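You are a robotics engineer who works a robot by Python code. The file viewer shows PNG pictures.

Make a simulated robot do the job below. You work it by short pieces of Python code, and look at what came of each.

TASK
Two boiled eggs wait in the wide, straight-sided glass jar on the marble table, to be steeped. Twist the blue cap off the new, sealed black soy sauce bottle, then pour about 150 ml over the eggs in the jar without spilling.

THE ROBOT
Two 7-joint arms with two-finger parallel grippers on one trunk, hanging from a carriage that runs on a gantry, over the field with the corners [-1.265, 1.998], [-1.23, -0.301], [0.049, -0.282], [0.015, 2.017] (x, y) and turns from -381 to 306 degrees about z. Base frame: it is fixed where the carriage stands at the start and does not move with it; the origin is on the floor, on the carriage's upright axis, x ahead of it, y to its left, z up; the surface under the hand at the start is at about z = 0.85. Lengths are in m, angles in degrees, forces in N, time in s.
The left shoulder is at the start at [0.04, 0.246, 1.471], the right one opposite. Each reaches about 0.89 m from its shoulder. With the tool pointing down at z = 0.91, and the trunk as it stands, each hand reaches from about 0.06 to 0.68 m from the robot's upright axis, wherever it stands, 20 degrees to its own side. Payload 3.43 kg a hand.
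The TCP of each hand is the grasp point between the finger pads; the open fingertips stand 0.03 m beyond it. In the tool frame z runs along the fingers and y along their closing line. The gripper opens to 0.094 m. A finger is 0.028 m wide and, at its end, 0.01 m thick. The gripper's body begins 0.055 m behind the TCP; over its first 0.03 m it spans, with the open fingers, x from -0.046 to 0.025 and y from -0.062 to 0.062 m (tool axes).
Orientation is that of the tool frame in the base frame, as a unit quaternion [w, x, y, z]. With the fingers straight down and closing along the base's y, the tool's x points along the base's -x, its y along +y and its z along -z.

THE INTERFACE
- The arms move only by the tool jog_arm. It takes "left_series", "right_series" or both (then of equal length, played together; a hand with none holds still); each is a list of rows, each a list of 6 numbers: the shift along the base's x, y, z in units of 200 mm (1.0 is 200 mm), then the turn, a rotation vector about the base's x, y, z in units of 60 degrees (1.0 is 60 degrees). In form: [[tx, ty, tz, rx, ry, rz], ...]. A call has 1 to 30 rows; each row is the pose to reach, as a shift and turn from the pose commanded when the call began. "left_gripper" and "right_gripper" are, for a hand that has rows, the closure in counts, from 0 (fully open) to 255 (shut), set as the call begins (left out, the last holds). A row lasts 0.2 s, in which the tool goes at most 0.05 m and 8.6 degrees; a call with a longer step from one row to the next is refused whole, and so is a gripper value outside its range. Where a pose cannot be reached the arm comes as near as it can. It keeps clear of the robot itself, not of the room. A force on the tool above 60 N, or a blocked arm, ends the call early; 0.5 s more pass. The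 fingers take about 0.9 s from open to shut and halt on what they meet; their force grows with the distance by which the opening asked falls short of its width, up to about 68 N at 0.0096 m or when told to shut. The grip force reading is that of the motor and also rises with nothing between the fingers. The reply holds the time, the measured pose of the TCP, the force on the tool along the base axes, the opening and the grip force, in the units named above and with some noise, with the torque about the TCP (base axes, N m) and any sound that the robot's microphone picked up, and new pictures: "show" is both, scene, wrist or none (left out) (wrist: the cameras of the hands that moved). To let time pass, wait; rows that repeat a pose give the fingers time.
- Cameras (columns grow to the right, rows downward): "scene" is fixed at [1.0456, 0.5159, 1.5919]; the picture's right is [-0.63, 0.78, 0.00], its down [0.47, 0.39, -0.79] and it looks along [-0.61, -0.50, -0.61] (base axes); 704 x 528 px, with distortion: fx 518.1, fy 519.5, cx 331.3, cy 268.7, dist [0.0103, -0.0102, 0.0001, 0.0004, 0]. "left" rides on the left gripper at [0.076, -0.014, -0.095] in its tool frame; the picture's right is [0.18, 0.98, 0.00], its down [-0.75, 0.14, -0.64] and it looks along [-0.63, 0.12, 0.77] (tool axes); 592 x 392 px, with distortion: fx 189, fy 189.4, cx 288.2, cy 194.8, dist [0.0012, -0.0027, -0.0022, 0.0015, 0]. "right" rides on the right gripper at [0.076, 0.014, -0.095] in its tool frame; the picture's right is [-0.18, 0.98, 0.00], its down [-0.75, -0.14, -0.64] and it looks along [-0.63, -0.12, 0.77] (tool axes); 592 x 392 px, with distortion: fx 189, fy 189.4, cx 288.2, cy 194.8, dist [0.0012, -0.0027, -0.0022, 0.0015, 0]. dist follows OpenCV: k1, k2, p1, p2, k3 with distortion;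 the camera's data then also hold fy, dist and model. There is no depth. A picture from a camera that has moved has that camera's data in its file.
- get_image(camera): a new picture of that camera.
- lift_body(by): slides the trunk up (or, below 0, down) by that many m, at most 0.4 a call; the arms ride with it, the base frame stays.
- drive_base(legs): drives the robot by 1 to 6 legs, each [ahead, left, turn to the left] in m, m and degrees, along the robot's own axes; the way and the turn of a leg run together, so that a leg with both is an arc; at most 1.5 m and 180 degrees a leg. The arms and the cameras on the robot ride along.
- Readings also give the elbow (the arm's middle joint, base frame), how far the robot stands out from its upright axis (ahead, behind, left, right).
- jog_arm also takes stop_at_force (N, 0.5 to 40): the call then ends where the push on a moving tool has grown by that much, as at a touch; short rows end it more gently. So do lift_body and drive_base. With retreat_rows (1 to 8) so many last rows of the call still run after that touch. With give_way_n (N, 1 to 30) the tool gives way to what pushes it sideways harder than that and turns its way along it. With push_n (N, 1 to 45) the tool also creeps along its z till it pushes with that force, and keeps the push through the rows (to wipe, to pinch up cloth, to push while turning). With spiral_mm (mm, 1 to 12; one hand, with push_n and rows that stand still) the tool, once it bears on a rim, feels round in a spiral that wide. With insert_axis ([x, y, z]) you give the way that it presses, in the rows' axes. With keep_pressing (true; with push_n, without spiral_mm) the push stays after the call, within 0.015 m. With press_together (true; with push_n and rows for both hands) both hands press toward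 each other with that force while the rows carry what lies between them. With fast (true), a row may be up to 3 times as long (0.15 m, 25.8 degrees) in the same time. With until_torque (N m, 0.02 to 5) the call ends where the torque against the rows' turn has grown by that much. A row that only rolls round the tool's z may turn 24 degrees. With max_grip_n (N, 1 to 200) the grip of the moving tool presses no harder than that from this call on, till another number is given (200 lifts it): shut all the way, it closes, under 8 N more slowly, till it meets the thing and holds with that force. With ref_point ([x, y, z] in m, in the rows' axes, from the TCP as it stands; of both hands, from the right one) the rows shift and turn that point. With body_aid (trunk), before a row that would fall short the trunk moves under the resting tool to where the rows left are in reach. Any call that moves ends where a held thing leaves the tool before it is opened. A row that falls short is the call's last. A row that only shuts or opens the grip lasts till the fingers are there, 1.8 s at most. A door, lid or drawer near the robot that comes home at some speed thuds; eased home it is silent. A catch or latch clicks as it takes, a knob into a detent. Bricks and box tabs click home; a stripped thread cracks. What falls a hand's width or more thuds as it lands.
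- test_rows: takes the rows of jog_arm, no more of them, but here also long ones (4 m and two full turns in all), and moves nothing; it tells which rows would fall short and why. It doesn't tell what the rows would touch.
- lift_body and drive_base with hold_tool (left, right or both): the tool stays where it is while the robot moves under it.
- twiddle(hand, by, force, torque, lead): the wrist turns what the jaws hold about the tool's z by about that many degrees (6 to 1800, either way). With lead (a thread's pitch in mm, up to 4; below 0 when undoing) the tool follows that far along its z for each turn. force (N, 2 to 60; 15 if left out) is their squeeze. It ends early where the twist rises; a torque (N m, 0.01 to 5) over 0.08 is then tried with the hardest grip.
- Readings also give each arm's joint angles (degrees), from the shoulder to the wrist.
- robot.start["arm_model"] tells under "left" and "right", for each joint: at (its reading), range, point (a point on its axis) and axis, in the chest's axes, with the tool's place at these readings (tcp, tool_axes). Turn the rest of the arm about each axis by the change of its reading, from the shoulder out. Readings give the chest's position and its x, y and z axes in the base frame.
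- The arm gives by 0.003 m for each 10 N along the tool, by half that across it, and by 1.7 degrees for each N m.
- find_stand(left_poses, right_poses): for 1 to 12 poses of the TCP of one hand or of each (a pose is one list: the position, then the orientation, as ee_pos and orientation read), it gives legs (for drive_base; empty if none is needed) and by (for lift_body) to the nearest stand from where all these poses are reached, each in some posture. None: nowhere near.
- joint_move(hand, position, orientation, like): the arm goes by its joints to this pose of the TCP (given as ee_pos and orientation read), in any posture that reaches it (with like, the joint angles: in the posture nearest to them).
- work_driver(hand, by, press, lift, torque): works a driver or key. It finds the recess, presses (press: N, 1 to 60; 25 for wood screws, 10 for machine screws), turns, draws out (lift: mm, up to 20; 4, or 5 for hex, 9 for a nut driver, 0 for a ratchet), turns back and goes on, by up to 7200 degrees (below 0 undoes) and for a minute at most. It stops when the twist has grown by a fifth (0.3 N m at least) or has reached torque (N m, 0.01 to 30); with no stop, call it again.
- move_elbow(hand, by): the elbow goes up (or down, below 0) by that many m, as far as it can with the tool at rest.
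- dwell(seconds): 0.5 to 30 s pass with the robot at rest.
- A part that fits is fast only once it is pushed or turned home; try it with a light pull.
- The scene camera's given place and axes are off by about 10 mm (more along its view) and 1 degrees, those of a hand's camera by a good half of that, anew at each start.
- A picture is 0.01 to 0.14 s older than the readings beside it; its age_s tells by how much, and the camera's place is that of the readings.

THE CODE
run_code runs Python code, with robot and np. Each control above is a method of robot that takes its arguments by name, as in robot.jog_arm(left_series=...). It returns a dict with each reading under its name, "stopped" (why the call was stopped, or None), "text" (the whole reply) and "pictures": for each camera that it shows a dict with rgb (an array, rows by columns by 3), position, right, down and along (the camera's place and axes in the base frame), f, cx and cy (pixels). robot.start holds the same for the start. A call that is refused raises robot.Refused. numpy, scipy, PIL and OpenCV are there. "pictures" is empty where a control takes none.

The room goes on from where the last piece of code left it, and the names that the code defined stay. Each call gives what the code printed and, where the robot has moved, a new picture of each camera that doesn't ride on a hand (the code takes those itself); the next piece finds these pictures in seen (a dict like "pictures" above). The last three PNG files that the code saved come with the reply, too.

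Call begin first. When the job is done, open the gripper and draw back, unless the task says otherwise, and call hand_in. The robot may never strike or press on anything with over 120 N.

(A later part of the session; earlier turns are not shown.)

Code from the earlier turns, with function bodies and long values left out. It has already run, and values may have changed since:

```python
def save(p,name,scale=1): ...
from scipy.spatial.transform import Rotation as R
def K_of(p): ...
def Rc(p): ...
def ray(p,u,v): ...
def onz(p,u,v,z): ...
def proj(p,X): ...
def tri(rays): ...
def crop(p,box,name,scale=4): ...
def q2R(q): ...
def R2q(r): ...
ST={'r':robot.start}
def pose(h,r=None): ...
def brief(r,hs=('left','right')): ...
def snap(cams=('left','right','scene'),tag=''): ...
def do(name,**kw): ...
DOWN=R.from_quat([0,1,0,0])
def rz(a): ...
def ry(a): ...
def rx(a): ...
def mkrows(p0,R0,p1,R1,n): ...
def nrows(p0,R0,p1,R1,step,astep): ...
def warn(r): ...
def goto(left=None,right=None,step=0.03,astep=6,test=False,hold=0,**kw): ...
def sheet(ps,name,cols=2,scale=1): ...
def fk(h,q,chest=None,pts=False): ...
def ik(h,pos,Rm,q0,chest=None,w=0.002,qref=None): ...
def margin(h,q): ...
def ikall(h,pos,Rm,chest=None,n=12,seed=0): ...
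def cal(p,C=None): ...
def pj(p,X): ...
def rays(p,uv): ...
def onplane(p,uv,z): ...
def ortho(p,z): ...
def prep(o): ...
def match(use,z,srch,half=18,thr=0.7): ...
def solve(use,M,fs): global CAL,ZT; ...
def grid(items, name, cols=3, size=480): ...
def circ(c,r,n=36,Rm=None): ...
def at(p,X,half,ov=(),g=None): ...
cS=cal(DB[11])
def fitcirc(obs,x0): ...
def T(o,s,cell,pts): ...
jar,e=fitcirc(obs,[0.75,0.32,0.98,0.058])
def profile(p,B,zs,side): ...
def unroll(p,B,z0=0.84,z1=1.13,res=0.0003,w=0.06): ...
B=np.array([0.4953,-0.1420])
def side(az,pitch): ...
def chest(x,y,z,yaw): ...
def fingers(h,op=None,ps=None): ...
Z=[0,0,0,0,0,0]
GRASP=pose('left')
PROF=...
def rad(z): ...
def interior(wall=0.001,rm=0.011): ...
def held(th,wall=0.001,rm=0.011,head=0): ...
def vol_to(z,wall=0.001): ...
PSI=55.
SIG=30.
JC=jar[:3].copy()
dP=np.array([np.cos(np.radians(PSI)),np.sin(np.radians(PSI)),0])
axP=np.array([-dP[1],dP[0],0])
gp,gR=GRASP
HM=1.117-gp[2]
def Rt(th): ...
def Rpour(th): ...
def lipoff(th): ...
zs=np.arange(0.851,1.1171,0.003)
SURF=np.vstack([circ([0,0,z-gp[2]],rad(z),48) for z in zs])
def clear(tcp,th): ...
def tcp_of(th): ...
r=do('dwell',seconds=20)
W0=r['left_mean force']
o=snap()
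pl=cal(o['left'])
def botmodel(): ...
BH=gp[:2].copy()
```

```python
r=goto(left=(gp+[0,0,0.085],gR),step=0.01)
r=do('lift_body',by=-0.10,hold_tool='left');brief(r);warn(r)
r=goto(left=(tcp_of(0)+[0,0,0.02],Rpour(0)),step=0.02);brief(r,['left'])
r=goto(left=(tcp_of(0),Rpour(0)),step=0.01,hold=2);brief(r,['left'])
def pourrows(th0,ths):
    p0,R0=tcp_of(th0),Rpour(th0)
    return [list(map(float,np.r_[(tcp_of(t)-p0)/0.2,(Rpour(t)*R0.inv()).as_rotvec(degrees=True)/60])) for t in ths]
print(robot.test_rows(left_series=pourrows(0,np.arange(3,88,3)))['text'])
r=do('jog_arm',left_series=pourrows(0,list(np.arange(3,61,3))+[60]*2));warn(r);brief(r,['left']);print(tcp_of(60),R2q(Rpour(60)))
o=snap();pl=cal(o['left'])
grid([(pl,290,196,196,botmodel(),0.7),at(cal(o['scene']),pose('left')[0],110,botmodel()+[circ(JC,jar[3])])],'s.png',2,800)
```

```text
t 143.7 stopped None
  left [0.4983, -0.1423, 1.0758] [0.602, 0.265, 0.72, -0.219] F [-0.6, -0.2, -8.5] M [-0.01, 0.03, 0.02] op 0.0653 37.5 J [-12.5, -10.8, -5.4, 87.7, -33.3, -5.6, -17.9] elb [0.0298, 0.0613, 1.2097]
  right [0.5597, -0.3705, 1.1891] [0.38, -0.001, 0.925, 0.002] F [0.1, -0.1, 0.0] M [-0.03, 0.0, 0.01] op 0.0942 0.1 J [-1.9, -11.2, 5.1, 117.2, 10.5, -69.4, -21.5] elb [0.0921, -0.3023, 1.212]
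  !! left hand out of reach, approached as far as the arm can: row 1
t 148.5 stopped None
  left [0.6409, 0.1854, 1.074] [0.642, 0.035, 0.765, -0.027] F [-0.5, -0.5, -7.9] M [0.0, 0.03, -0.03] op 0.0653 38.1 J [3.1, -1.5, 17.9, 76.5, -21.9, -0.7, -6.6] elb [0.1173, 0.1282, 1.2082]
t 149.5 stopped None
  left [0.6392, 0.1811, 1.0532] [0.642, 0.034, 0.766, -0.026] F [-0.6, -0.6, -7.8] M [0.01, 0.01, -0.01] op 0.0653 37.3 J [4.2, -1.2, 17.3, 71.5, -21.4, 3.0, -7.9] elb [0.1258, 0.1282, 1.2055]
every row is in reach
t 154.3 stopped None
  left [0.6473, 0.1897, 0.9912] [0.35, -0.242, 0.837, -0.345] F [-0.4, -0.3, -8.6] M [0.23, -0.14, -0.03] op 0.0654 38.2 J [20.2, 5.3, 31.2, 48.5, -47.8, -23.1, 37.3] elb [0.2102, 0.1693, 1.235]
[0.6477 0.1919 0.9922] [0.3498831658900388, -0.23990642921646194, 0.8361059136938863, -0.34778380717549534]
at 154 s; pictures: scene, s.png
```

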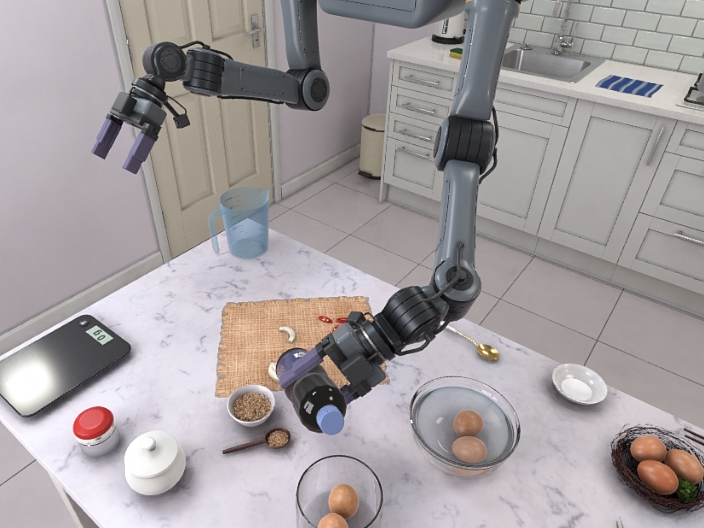

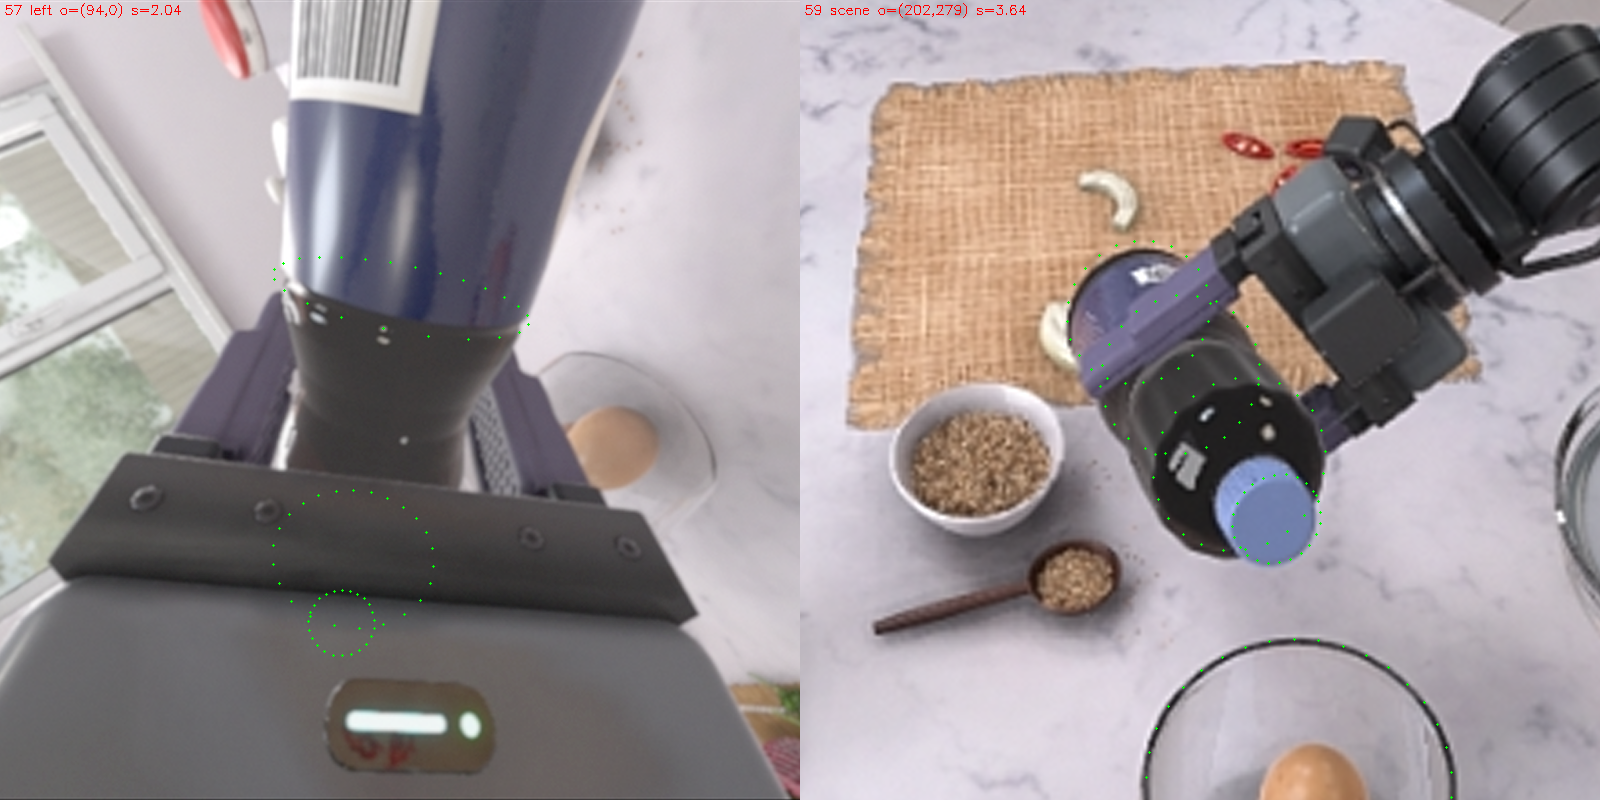

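```python
print(ST['r']['chest position'])
r=do('jog_arm',left_series=pourrows(60,list(np.arange(62,79,2))+[78]*2),stop_at_force=5);warn(r);brief(r,['left']);print(tcp_of(78),R2q(Rpour(78)))
o1=snap();m1=botmodel();p1=pose('left')[0]
r=do('jog_arm',left_series=pourrows(78,[80,82,84,85,85,85]));warn(r);brief(r,['left']);print(tcp_of(85),R2q(Rpour(85)))
r=do('dwell',seconds=15);print(r['left_mean force']);brief(r,['left'])
o=snap();pl=cal(o['left'])
grid([(cal(o1['left']),330,196,196,m1,0.7),at(cal(o1['scene']),p1+[0.03,0.04,0],110,m1+[circ(JC,jar[3])]),(pl,330,196,196,botmodel(),0.7),at(cal(o['scene']),p1+[0.03,0.04,0],110,botmodel()+[circ(JC,jar[3])])],'s.png',2,700)
```

```text
[0.0283, -0.1201, 1.5421]
t 156.9 stopped None
  left [0.644, 0.1855, 0.971] [0.24, -0.314, 0.813, -0.429] F [-1.2, 0.4, -7.7] M [0.2, -0.13, -0.03] op 0.0654 37.9 J [31.7, 12.8, 34.7, 21.2, -54.0, -22.8, 41.4] elb [0.2638, 0.2184, 1.2749]
[0.6445 0.1873 0.9725] [0.23981166903534779, -0.31299371600529013, 0.8126397991234523, -0.42911752937426806]
t 158.2 stopped None
  left [0.6439, 0.1851, 0.9823] [0.195, -0.341, 0.798, -0.456] F [0.3, 0.2, -7.7] M [0.22, -0.16, 0.01] op 0.0654 38.5 J [35.0, 14.4, 39.2, 15.6, -56.3, -27.9, 43.8] elb [0.2752, 0.2286, 1.2877]
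[0.644  0.1866 0.9829] [0.19525677267211228, -0.3394284112193192, 0.7980619835497369, -0.45799586984541607]
[0.0, 0.04, -7.87]
t 173.2 stopped None
  left [0.6439, 0.1849, 0.9821] [0.196, -0.341, 0.798, -0.456] F [0.5, -0.3, -8.7] M [0.19, -0.13, -0.03] op 0.0654 38.3 J [34.9, 14.4, 39.2, 15.6, -56.2, -27.8, 43.8] elb [0.2736, 0.2284, 1.2905]
at 173 s; pictures: scene, s.png
```

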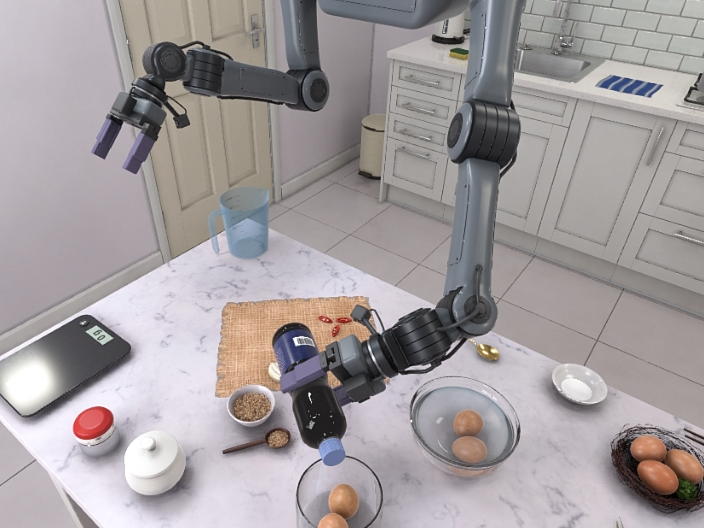

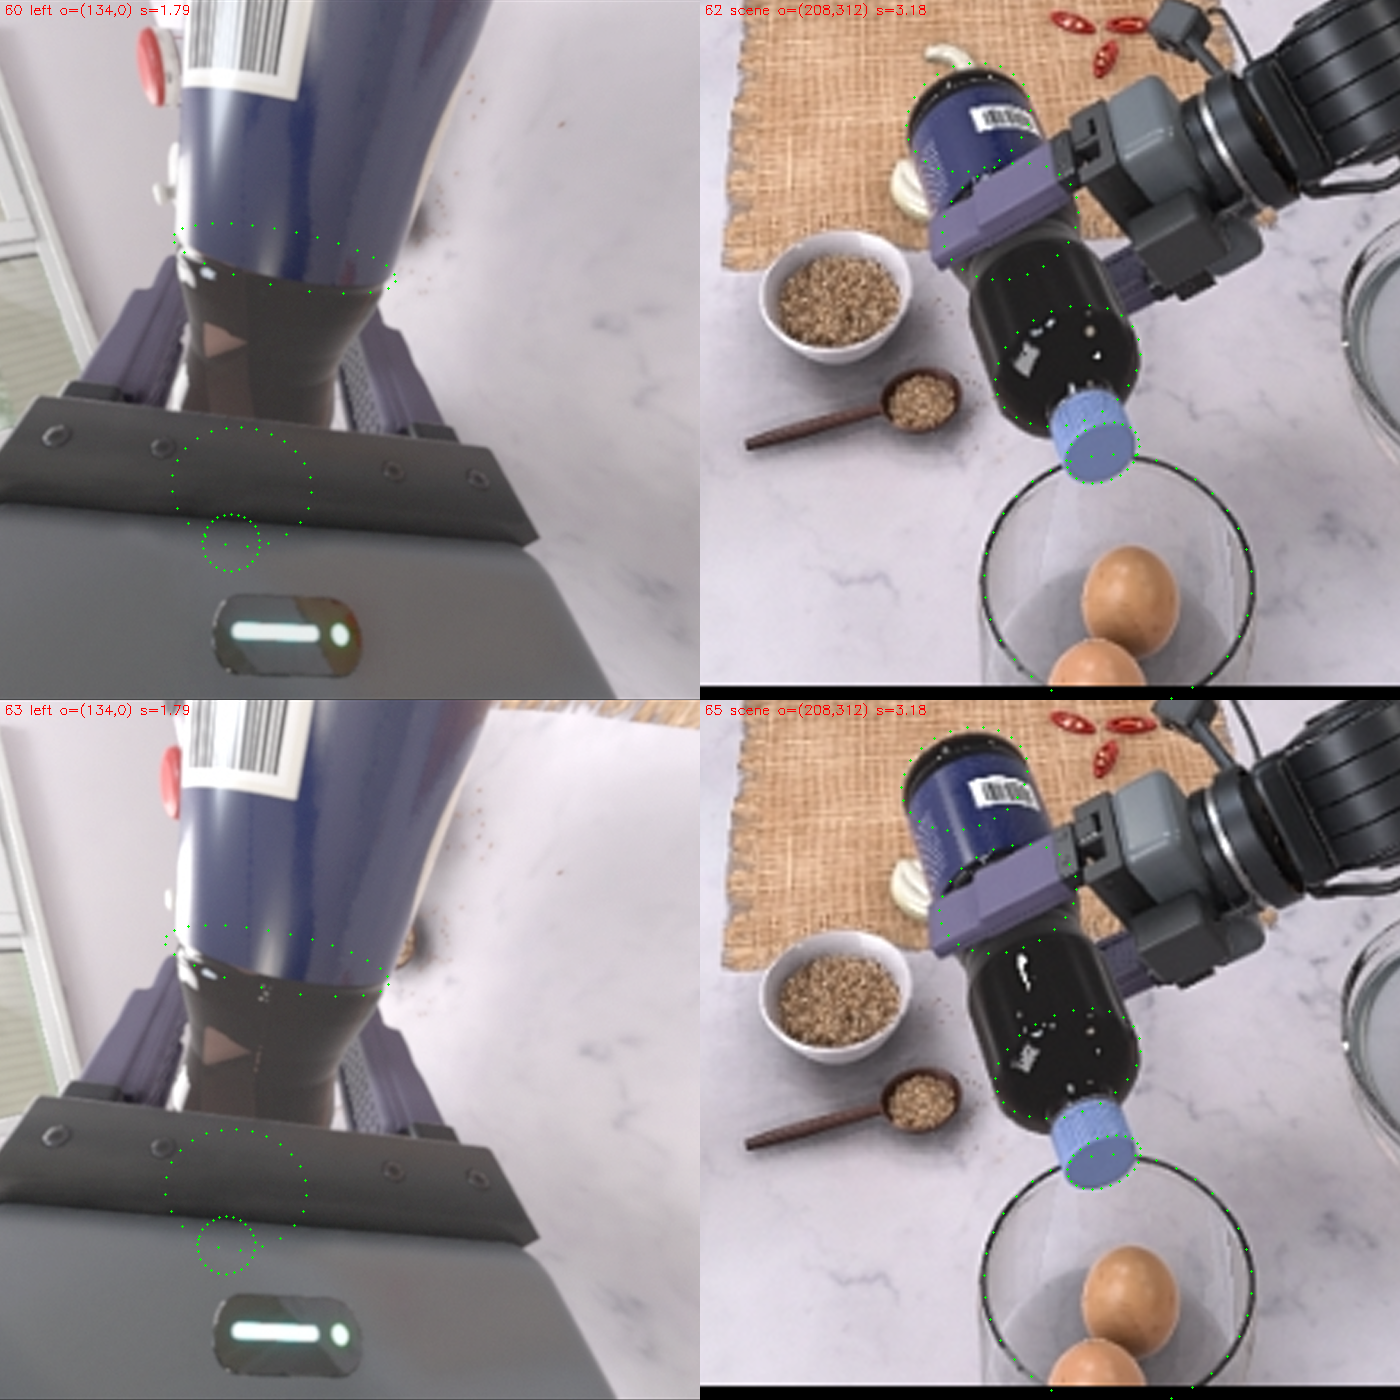

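```python
print('eggs',onplane(cS,[(343.5,500.5),(333,529)],0.877))
r=do('jog_arm',left_series=pourrows(85,list(np.arange(81,-1,-3))+[0]));warn(r);brief(r,['left'])
r=goto(left=(tcp_of(0)+[0,0,0.02],Rpour(0)),step=0.01)
r=goto(left=(gp+[0,0,0.06],gR),step=0.02);brief(r,['left'])
r=do('lift_body',by=0.04);print(r['chest position'])
r=goto(left=(gp+[0,0,0.012],gR),step=0.012,hold=2);brief(r,['left'])
r=goto(left=(gp+[0,0,0.005],gR),step=0.012,hold=2);brief(r,['left'])
o=snap();pl=cal(o['left'])
grid([(pl,290,196,196,botmodel(),0.7),at(cal(o['scene']),[*B,1.0],90,botmodel())],'s.png',2,800)
```

```text
eggs [[0.7031 0.2973 0.877 ]
 [0.7455 0.3113 0.877 ]]
t 179.3 stopped None
  left [0.641, 0.1813, 1.0519] [0.64, 0.032, 0.767, -0.027] F [1.1, 0.9, -7.3] M [0.01, 0.02, 0.02] op 0.0653 37.7 J [4.5, -2.3, 19.2, 71.8, -22.8, 1.8, -9.2] elb [0.1247, 0.1206, 1.204]
t 184.3 stopped None
  left [0.4967, -0.1441, 1.05] [0.602, 0.265, 0.72, -0.22] F [-1.2, -0.2, -8.6] M [0.01, 0.04, 0.02] op 0.0653 37.5 J [-11.1, -9.7, -5.9, 82.8, -32.7, -1.8, -18.8] elb [0.0383, 0.0657, 1.2087]
[0.0292, -0.1187, 1.5787]
t 187.8 stopped None
  left [0.4961, -0.1396, 1.0027] [0.603, 0.263, 0.722, -0.217] F [0.3, -0.6, -7.6] M [0.02, 0.0, -0.02] op 0.0653 37.2 J [-2.7, -7.1, -7.1, 59.7, -31.6, 13.4, -23.4] elb [0.0851, 0.0797, 1.2424]
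t 188.5 stopped None
  left [0.4978, -0.141, 0.9952] [0.602, 0.266, 0.719, -0.221] F [-0.1, -0.2, -8.9] M [0.02, 0.0, 0.01] op 0.0653 37.4 J [-1.1, -6.8, -7.6, 56.4, -31.9, 15.0, -23.8] elb [0.0938, 0.0807, 1.2436]
at 189 s; pictures: scene, s.png
```

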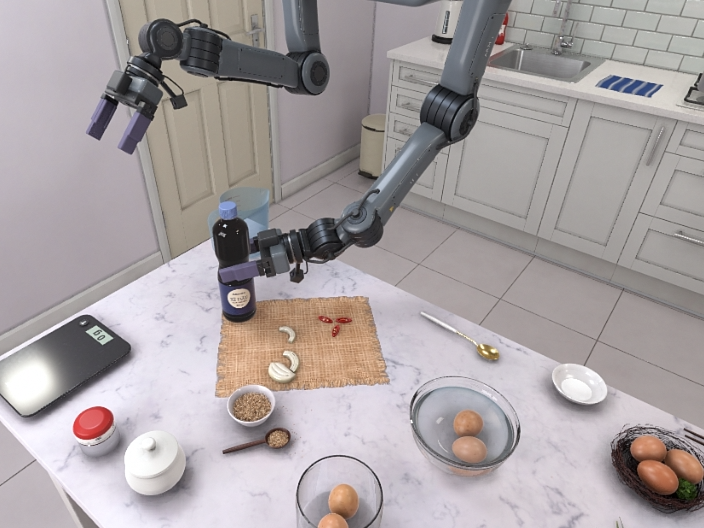

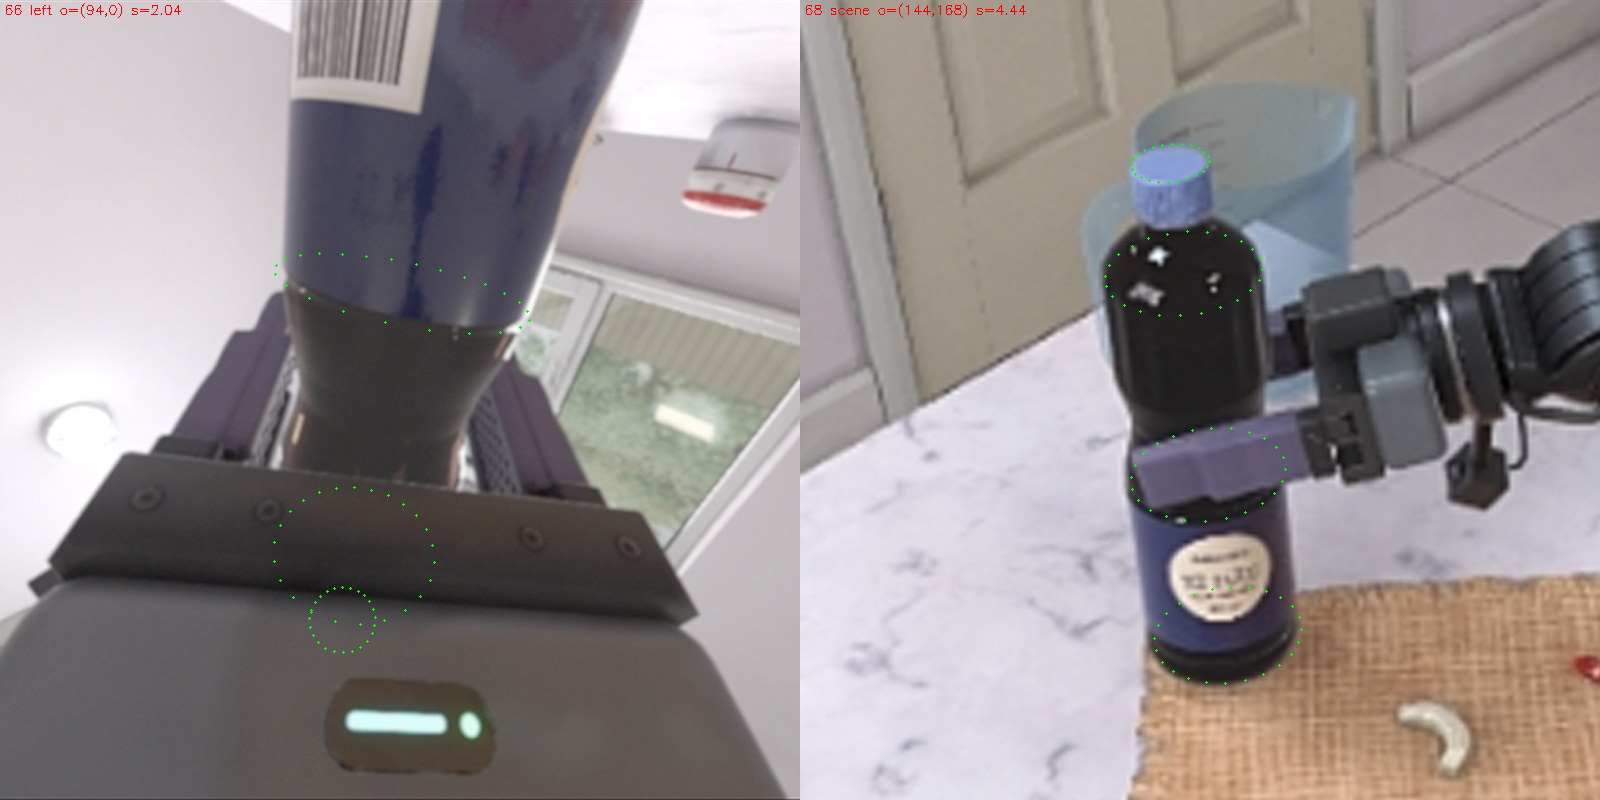

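```python
r=goto(left=(gp+[0,0,0.0003],gR),step=0.002,hold=4);brief(r,['left']);print(r.get('left_mean force'))
r=goto(right=([0.50,-0.25,1.19],rz(60)*ry(-15)*DOWN),test=True)
r=goto(right=([0.50,-0.25,1.19],rz(60)*ry(-15)*DOWN));brief(r,['right'])
o=snap();iD=o['right']['idx']
CAPXY=pose('left')[0][:2].copy()
r=goto(right=([*CAPXY,1.17],rz(60)*DOWN),test=True)
save(o['right'],'right.png',2)
```

```text
t 190.0 stopped None
  left [0.4951, -0.1407, 0.9909] [0.602, 0.264, 0.721, -0.218] F [0.3, -0.5, -8.2] M [0.0, 0.01, 0.02] op 0.0653 37.1 J [-1.2, -7.0, -7.6, 55.7, -31.5, 15.7, -24.1] elb [0.0962, 0.0814, 1.2425]
[-0.05, -0.18, -7.84]
every row is in reach
t 195.5 stopped None
  right [0.4994, -0.251, 1.1901] [0.117, -0.494, 0.859, 0.065] F [0.5, 0.5, 0.1] M [0.02, -0.03, 0.01] op 0.0942 0.1 J [58.4, 39.0, -71.4, 101.9, -76.0, -23.4, 83.1] elb [0.3172, -0.5554, 1.4424]
every row is in reach
at 195 s; pictures: scene, right.png
```

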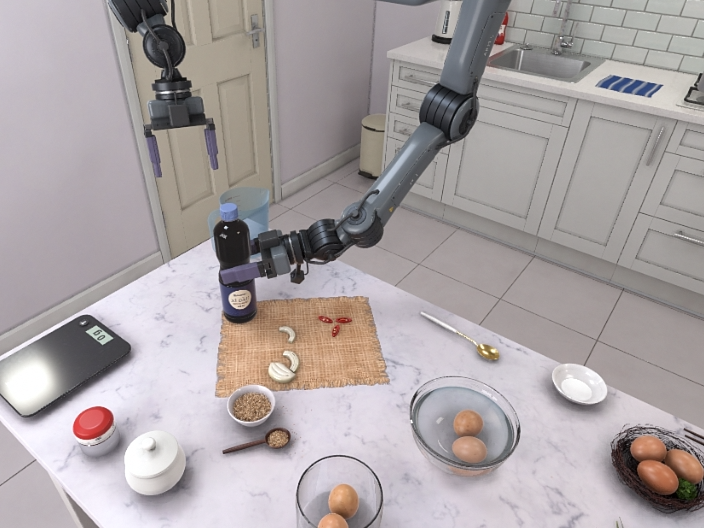

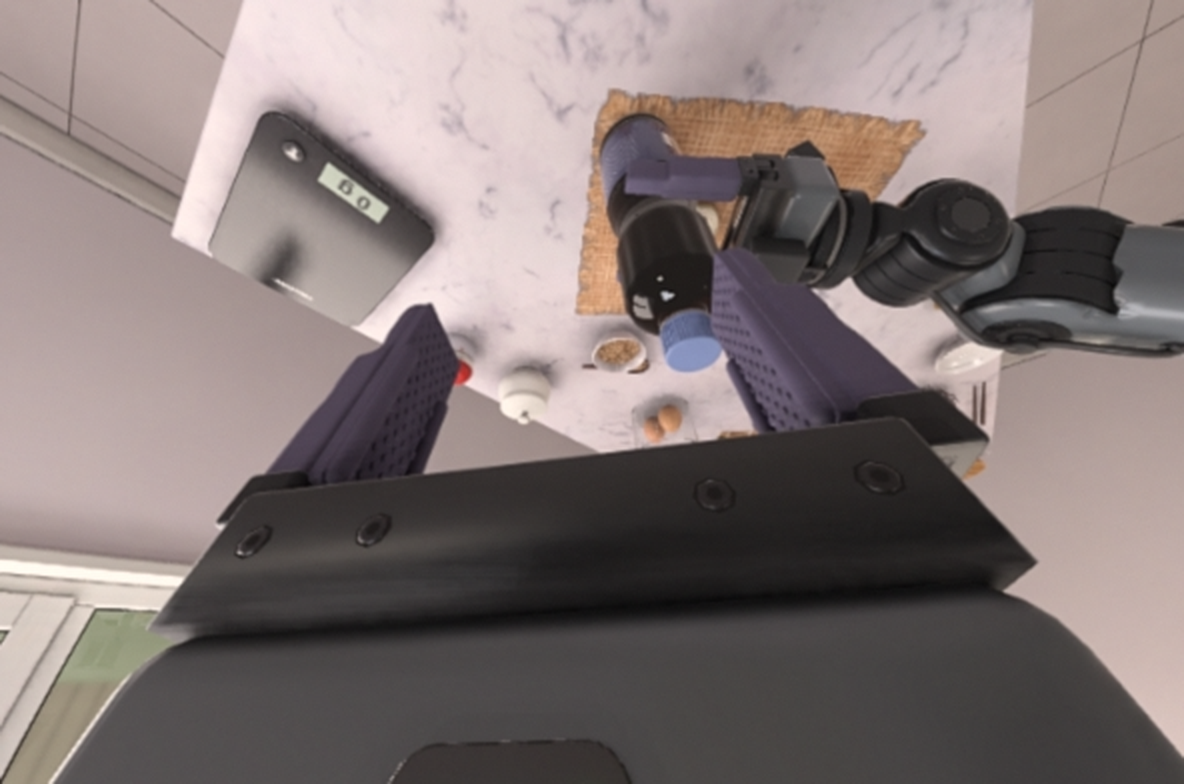

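```python
def nudge(h,d,n=5,**kw):
    row=list(map(float,np.r_[np.array(d)/0.2,0,0,0]))
    r=do('jog_arm',**{h+'_series':[row]*n},**kw);warn(r);return r
for i in range(6):
    r=nudge('left',[0,0,-0.0006]);f=r['left_mean force'];print(r['left_ee_pos'],f)
    if f[2]>-3: break
brief(r,['left'])
CAPXY=pose('left')[0][:2].copy()
r=goto(right=([*CAPXY,1.17],rz(60)*DOWN),step=0.02,hold=2);brief(r,['right'])
o=snap();pr=cal(o['right'])
ov=[circ([*CAPXY,1.118],0.016),circ([*CAPXY,1.097],0.016),fingers('right')]
grid([at(pr,[*CAPXY,1.118],110,ov),at(cal(o['scene']),[*CAPXY,1.13],60,ov)],'s.png',2,800)
```

```text
[0.4954, -0.1405, 0.9913] [0.08, 0.28, -6.77]
[0.4954, -0.1405, 0.9913] [0.34, 0.07, -5.95]
[0.4973, -0.1405, 0.9901] [-0.5, -0.03, -1.34]
t 198.9 stopped None
  left [0.4973, -0.1405, 0.9901] [0.602, 0.263, 0.721, -0.219] F [-0.4, 0.4, -0.5] M [-0.06, 0.13, 0.0] op 0.0653 37.2 J [-0.7, -6.9, -7.7, 54.8, -31.5, 16.2, -24.1] elb [0.0983, 0.0821, 1.2413]
t 200.6 stopped None
  right [0.4984, -0.1383, 1.1704] [-0.002, -0.501, 0.865, 0.001] F [0.3, -0.4, -0.1] M [0.0, 0.03, 0.0] op 0.0942 0.1 J [78.3, 10.6, -99.6, 81.3, -76.7, -9.5, 100.7] elb [0.3989, -0.3968, 1.5082]
at 201 s; pictures: scene, s.png
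```

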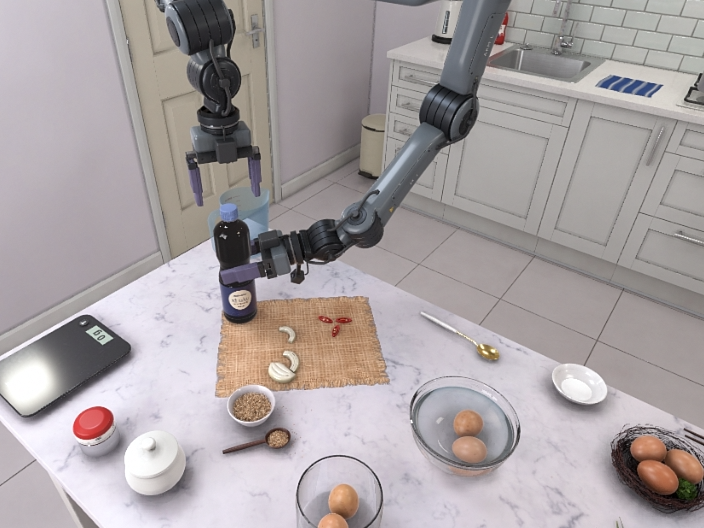

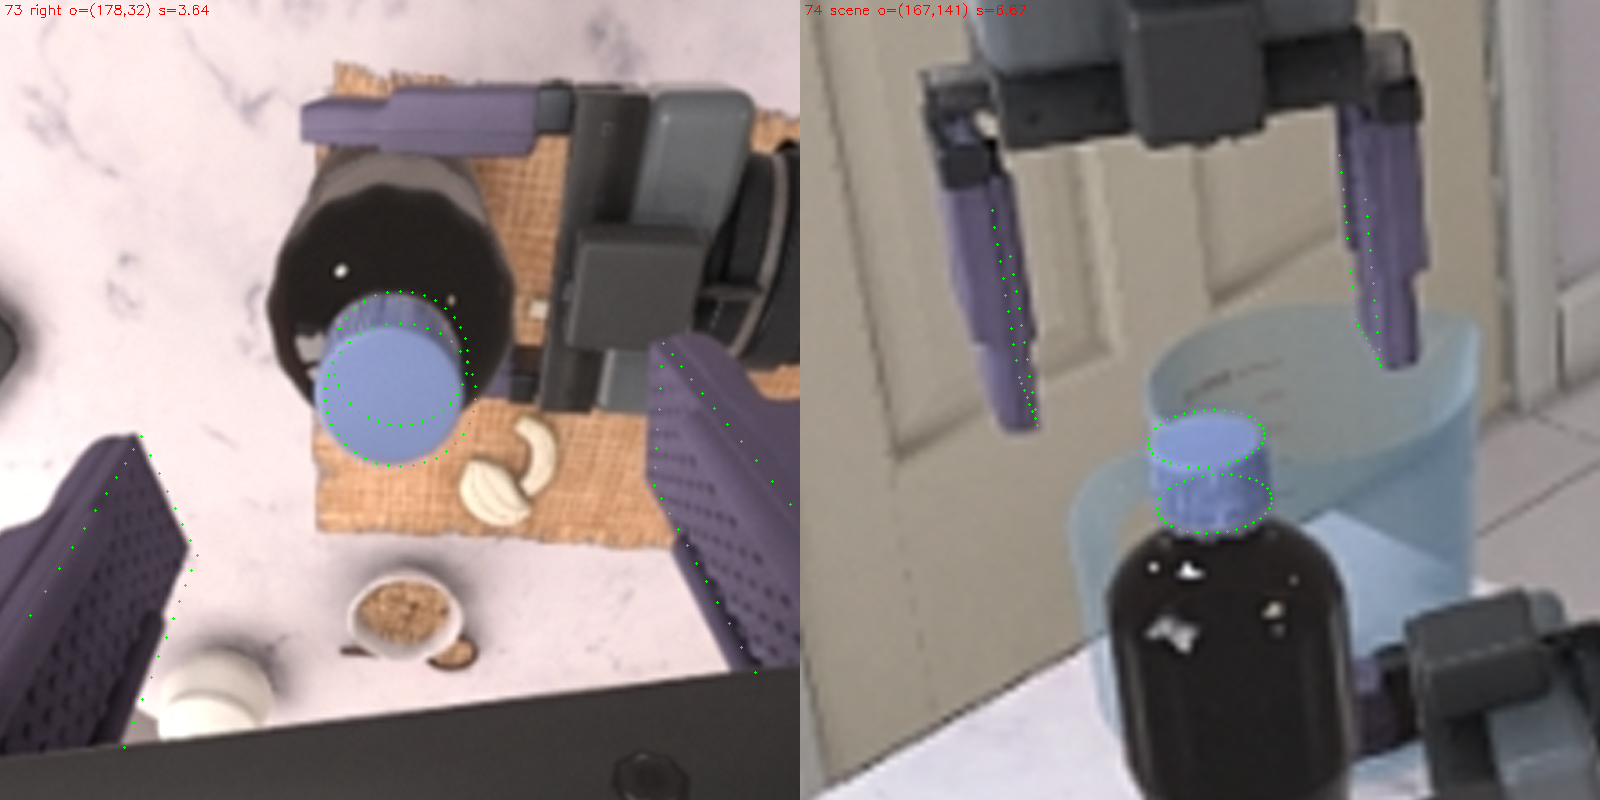

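```python
CAPXY=np.array([0.497,-0.141])
r=goto(right=([*CAPXY,1.13],rz(60)*DOWN),step=0.01,hold=2,right_gripper=100);brief(r,['right'])
r=goto(right=([*CAPXY,1.13],rz(60)*DOWN),step=0.01,hold=3);brief(r,['right'])
o=snap();pr=cal(o['right'])
ov=[circ([*CAPXY,1.118],0.016),circ([*CAPXY,1.097],0.016),fingers('right')]
grid([at(pr,[*CAPXY,1.118],80,ov),at(cal(o['scene']),[*CAPXY,1.12],40,ov)],'s.png',2,800)
print(r['text'])
```

```text
t 202.1 stopped None
  right [0.4958, -0.142, 1.1282] [-0.002, -0.501, 0.865, 0.001] F [0.4, 0.2, -0.3] M [-0.01, -0.04, 0.03] op 0.0572 0.1 J [77.4, 9.1, -106.1, 78.4, -69.9, -8.6, 99.5] elb [0.3998, -0.3862, 1.5014]
t 203.0 stopped None
  right [0.4973, -0.1424, 1.1298] [0.004, -0.501, 0.865, -0.004] F [0.1, -0.8, 0.2] M [0.01, 0.04, 0.01] op 0.0572 0.0 J [77.5, 9.1, -106.0, 78.8, -69.9, -9.3, 99.8] elb [0.4008, -0.3896, 1.4987]
clock: 203.0
left_ee_pos: [0.4972, -0.1405, 0.9901]
left_orientation: [0.602, 0.263, 0.722, -0.219]
left_force: [-0.9, 0.3, 0.8]
left_mean force: [-0.91, -0.02, 0.87]
left_moment: [-0.02, 0.11, -0.04]
left_opening: 0.0653
left_finger_force: 37.6
left_joint angles: [-0.9, -6.9, -7.6, 55.1, -31.5, 16.0, -24.1]
left_elbow: [0.0966, 0.0843, 1.2455]
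right_ee_pos: [0.4973, -0.1424, 1.1298]
right_orientation: [0.004, -0.501, 0.865, -0.004]
right_force: [0.1, -0.8, 0.2]
right_mean force: [0.15, 0.11, 0.06]
right_moment: [0.01, 0.04, 0.01]
right_opening: 0.0572
right_finger_force: 0.0
right_joint angles: [77.5, 9.1, -106.0, 78.8, -69.9, -9.3, 99.8]
right_elbow: [0.4008, -0.3896, 1.4987]
right joints allow a turn about the tool's z of: [80.0, -290.0]
trunk travel left (down, up): [-0.734, 0.047]
robot x, y, heading: [0.0294, -0.1155, -0.1]
stands out: [0.533, 0.094, 0.31, 0.345]
chest position: [0.029, -0.1197, 1.5806]
chest axes: [[1.0, 0.0019, -0.0001], [-0.0019, 1.0, 0.0], [0.0001, 0.0, 1.0]]
at 203 s; pictures: scene, s.png
```

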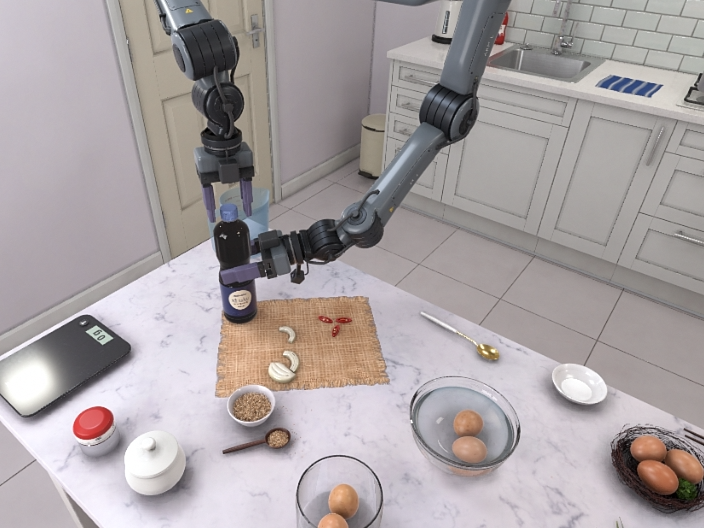

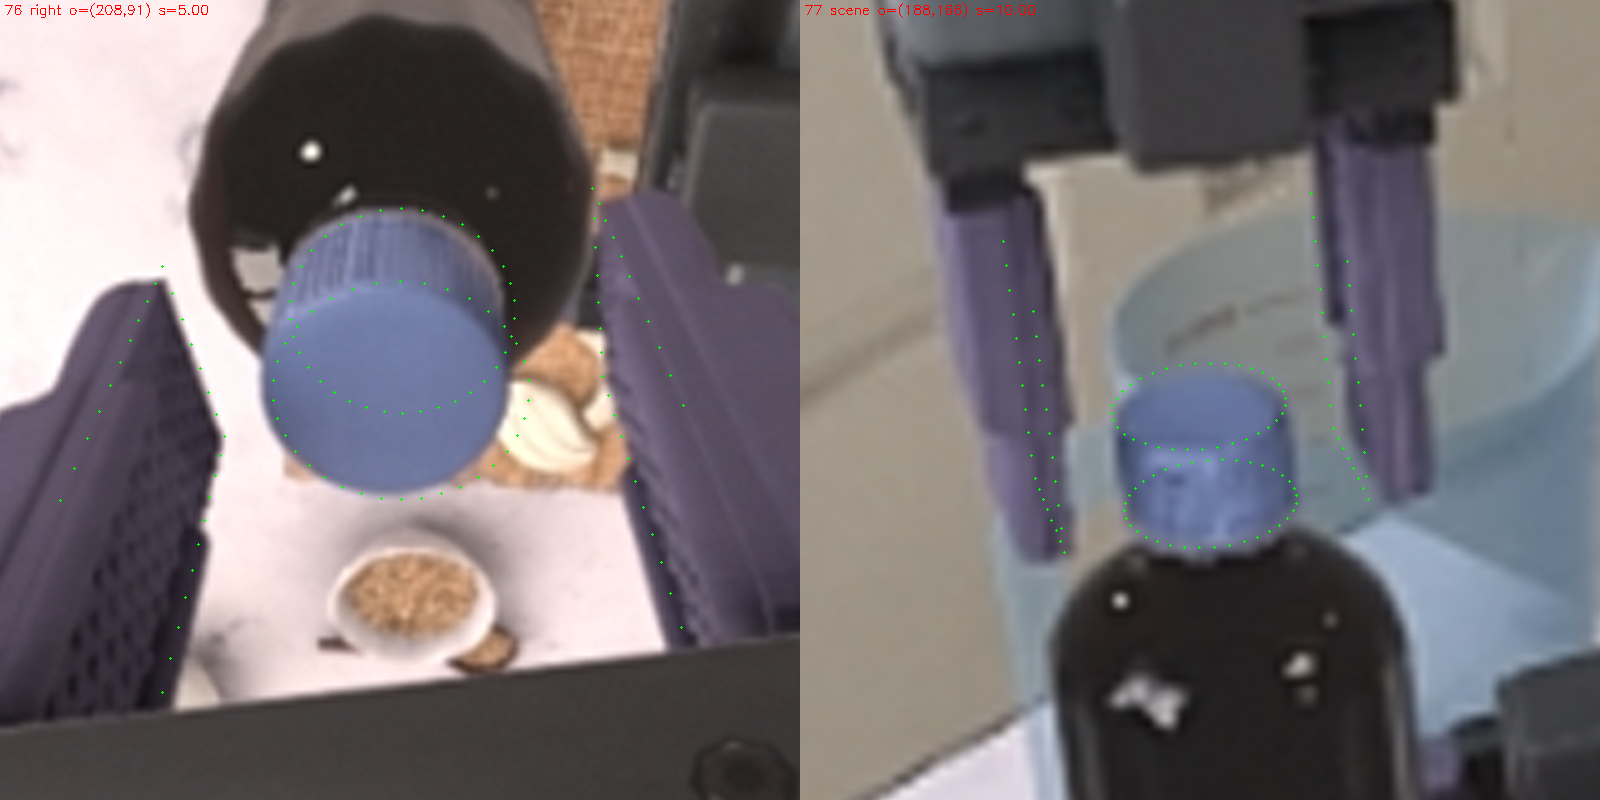

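```python
r=nudge('right',[0.0007,0,0.0],3)
r=do('jog_arm',right_series=[Z]*8,right_gripper=255,max_grip_n=200);warn(r);brief(r);print(r['right_mean force'],r['left_mean force'])
TURN=0
def turn(a,pitch=0.003,n=None,**kw):
    global TURN
    n=n or int(np.ceil(abs(a)/4))
    rows=[[0,0,pitch*a/360*(i+1)/n/0.2,0,0,a*(i+1)/n/60] for i in range(n)];rows+=[rows[-1]]*2
    r=do('jog_arm',right_series=rows,**kw);warn(r);TURN+=a
    p,Rm=pose('right');yaw=(Rm*DOWN.inv()).as_euler('zyx',degrees=True)[0]
    pl_,Rl=pose('left')
    print(TURN,'yaw',round(yaw,1),p,'F',r.get('right_mean force'),'M',r['right_moment'],'op',r['right_opening'],r['right_finger_force'],'| LM',r['left_moment'],r.get('left_mean force'),'Lrot',(Rl*gR.inv()).as_rotvec(degrees=True).round(1),r['stopped'])
    return r
for i in range(3): r=turn(4,0)
print(r['text'])
o=snap()
grid([(cal(o['left']),290,196,196,botmodel(),0.7),at(cal(o['right']),[*CAPXY,1.118],80)],'s.png',2,800)
```

```text
t 206.1 stopped None
  left [0.4971, -0.1403, 0.9901] [0.603, 0.262, 0.721, -0.219] F [-0.5, 1.7, -0.3] M [-0.07, 0.1, 0.0] op 0.0653 37.0 J [-0.8, -6.9, -7.6, 55.0, -31.6, 16.1, -24.1] elb [0.0966, 0.0843, 1.2455]
  right [0.4977, -0.1422, 1.1299] [0.004, -0.501, 0.865, -0.004] F [0.2, 0.2, 0.1] M [-0.04, 0.0, 0.06] op 0.0306 68.3 J [77.5, 9.1, -106.0, 78.7, -69.9, -9.3, 99.8] elb [0.4008, -0.3896, 1.4987]
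[0.21, -0.27, 0.14] [-0.74, 0.33, 0.87]
4 yaw 62.3 [ 0.4979 -0.1409  1.1308] F [0.78, 0.32, 0.83] M [0.02, 0.02, -0.72] op 0.0306 68.0 | LM [-0.02, 0.11, 0.7] [-1.05, 0.39, 0.53] Lrot [-0.1  0.2  1.5] None
8 yaw 66.4 [ 0.4982 -0.1411  1.1308] F [0.24, -0.22, 0.36] M [-0.07, -0.08, -0.77] op 0.0307 68.3 | LM [-0.05, 0.23, 0.76] [-1.0, 0.37, 0.78] Lrot [0.1 0.4 1.4] None
12 yaw 70.6 [ 0.4982 -0.1411  1.1309] F [0.31, 0.17, 0.75] M [-0.06, -0.12, -0.68] op 0.0307 67.9 | LM [-0.01, 0.23, 0.67] [-1.39, 0.15, 1.69] Lrot [0.1 0.3 1.4] None
clock: 208.6
left_ee_pos: [0.4972, -0.1401, 0.9901]
left_orientation: [0.604, 0.255, 0.725, -0.212]
left_force: [-1.1, 0.0, 2.9]
left_mean force: [-1.39, 0.15, 1.69]
left_moment: [-0.01, 0.23, 0.67]
left_opening: 0.0653
left_finger_force: 36.9
left_joint angles: [-1.4, -7.5, -7.2, 55.5, -30.6, 16.0, -24.2]
left_elbow: [0.0907, 0.0783, 1.2435]
right_ee_pos: [0.4982, -0.1411, 1.1309]
right_orientation: [0.005, -0.578, 0.816, -0.005]
right_force: [0.1, -2.0, 1.3]
right_mean force: [0.31, 0.17, 0.75]
right_moment: [-0.06, -0.12, -0.68]
right_opening: 0.0307
right_finger_force: 67.9
right_joint angles: [78.5, 8.9, -107.5, 79.2, -68.7, -8.6, 90.0]
right_elbow: [0.4008, -0.3864, 1.5052]
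right joints allow a turn about the tool's z of: [90.0, -280.0]
trunk travel left (down, up): [-0.734, 0.047]
robot x, y, heading: [0.0294, -0.1155, -0.1]
stands out: [0.531, 0.094, 0.311, 0.345]
chest position: [0.029, -0.1197, 1.5806]
chest axes: [[1.0, 0.0019, 0.0], [-0.0019, 1.0, 0.0], [0.0, 0.0, 1.0]]
at 209 s; pictures: scene, s.png
```

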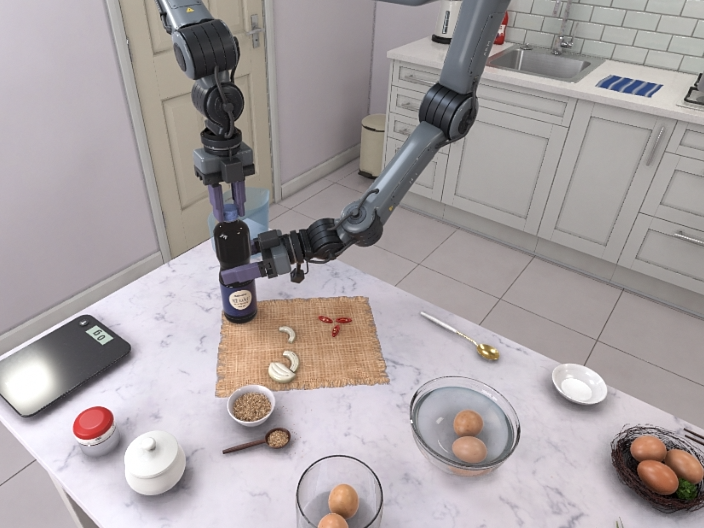

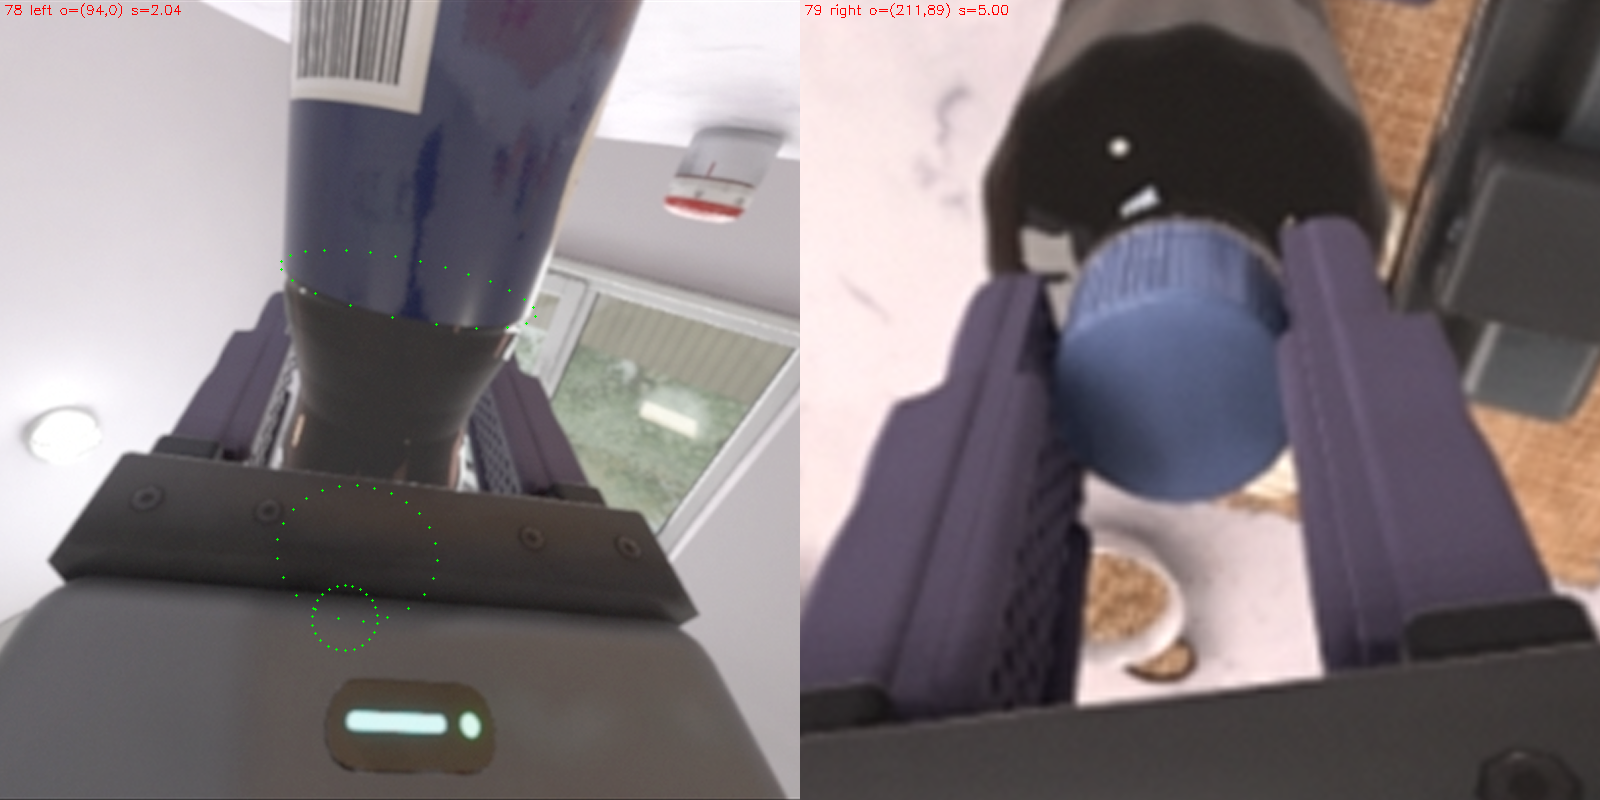

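```python
ims=[]
for i in range(5):
    r=turn(10);o=snap(('right',));ims.append(at(cal(o['right']),[*CAPXY,1.110],45))
print([l for l in r['text'].split('\n')])
o=snap()
grid(ims+[(cal(o['left']),290,196,196,botmodel(),0.7)],'s.png',3,500)
```

```text
22 yaw 81.5 [ 0.498 -0.141  1.131] F [0.64, -0.77, 0.22] M [-0.05, -0.21, -0.25] op 0.0307 67.8 | LM [-0.18, 0.22, 0.26] [-1.25, 1.2, 1.53] Lrot [-0.1  0.4  0.7] None
32 yaw 91.9 [ 0.4978 -0.1406  1.1311] F [1.01, -2.33, 0.62] M [0.02, -0.31, -0.03] op 0.0307 67.9 | LM [-0.27, 0.19, 0.1] [-1.87, 1.37, 1.08] Lrot [-0.3  0.4  0.3] None
42 yaw 101.6 [ 0.4979 -0.1406  1.1312] F [0.58, -1.35, 0.46] M [0.04, -0.37, -0.01] op 0.0307 68.2 | LM [-0.23, 0.18, 0.03] [-1.8, 2.04, 1.52] Lrot [-0.4  0.4  0.2] None
52 yaw 111.6 [ 0.4984 -0.1387  1.1314] F [-0.19, -2.54, -0.16] M [0.09, -0.22, -0.05] op 0.0307 68.0 | LM [-0.3, 0.26, 0.03] [-1.53, 2.25, 0.32] Lrot [-0.6  0.5  0.3] None
62 yaw 121.6 [ 0.4984 -0.1389  1.1316] F [0.87, -1.75, -0.32] M [0.16, -0.24, -0.03] op 0.0307 68.2 | LM [-0.26, 0.27, 0.0] [-1.35, 2.11, 1.15] Lrot [-0.5  0.4  0.4] None
['clock: 214.7', 'left_ee_pos: [0.4964, -0.1392, 0.9916]', 'left_orientation: [0.602, 0.258, 0.722, -0.221]', 'left_force: [-1.1, 2.5, 1.8]', 'left_mean force: [-1.35, 2.11, 1.15]', 'left_moment: [-0.26, 0.27, 0.0]', 'left_opening: 0.0653', 'left_finger_force: 37.4', 'left_joint angles: [-0.6, -7.2, -6.8, 54.2, -32.4, 16.3, -24.4]', 'left_elbow: [0.0965, 0.0812, 1.2455]', 'right_ee_pos: [0.4984, -0.1389, 1.1316]', 'right_orientation: [-0.006, 0.873, -0.488, 0.003]', 'right_force: [0.5, -1.4, 0.4]', 'right_mean force: [0.87, -1.75, -0.32]', 'right_moment: [0.16, -0.24, -0.03]', 'right_opening: 0.0307', 'right_finger_force: 68.2', 'right_joint angles: [84.4, 6.8, -117.1, 80.9, -61.2, -1.7, 43.7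]', 'right_elbow: [0.4062, -0.377, 1.5353]', "right joints allow a turn about the tool's z of: [140.0, -230.0]", 'trunk travel left (down, up): [-0.734, 0.047]', 'robot x, y, heading: [0.0294, -0.1155, -0.1]', 'stands out: [0.522, 0.094, 0.31, 0.335]', 'chest position: [0.0301, -0.1189, 1.581]', 'chest axes: [[1.0, 0.0019, -0.0001], [-0.0019, 1.0, 0.0001], [0.0001, -0.0001, 1.0]]']
at 215 s; pictures: scene, s.png
```

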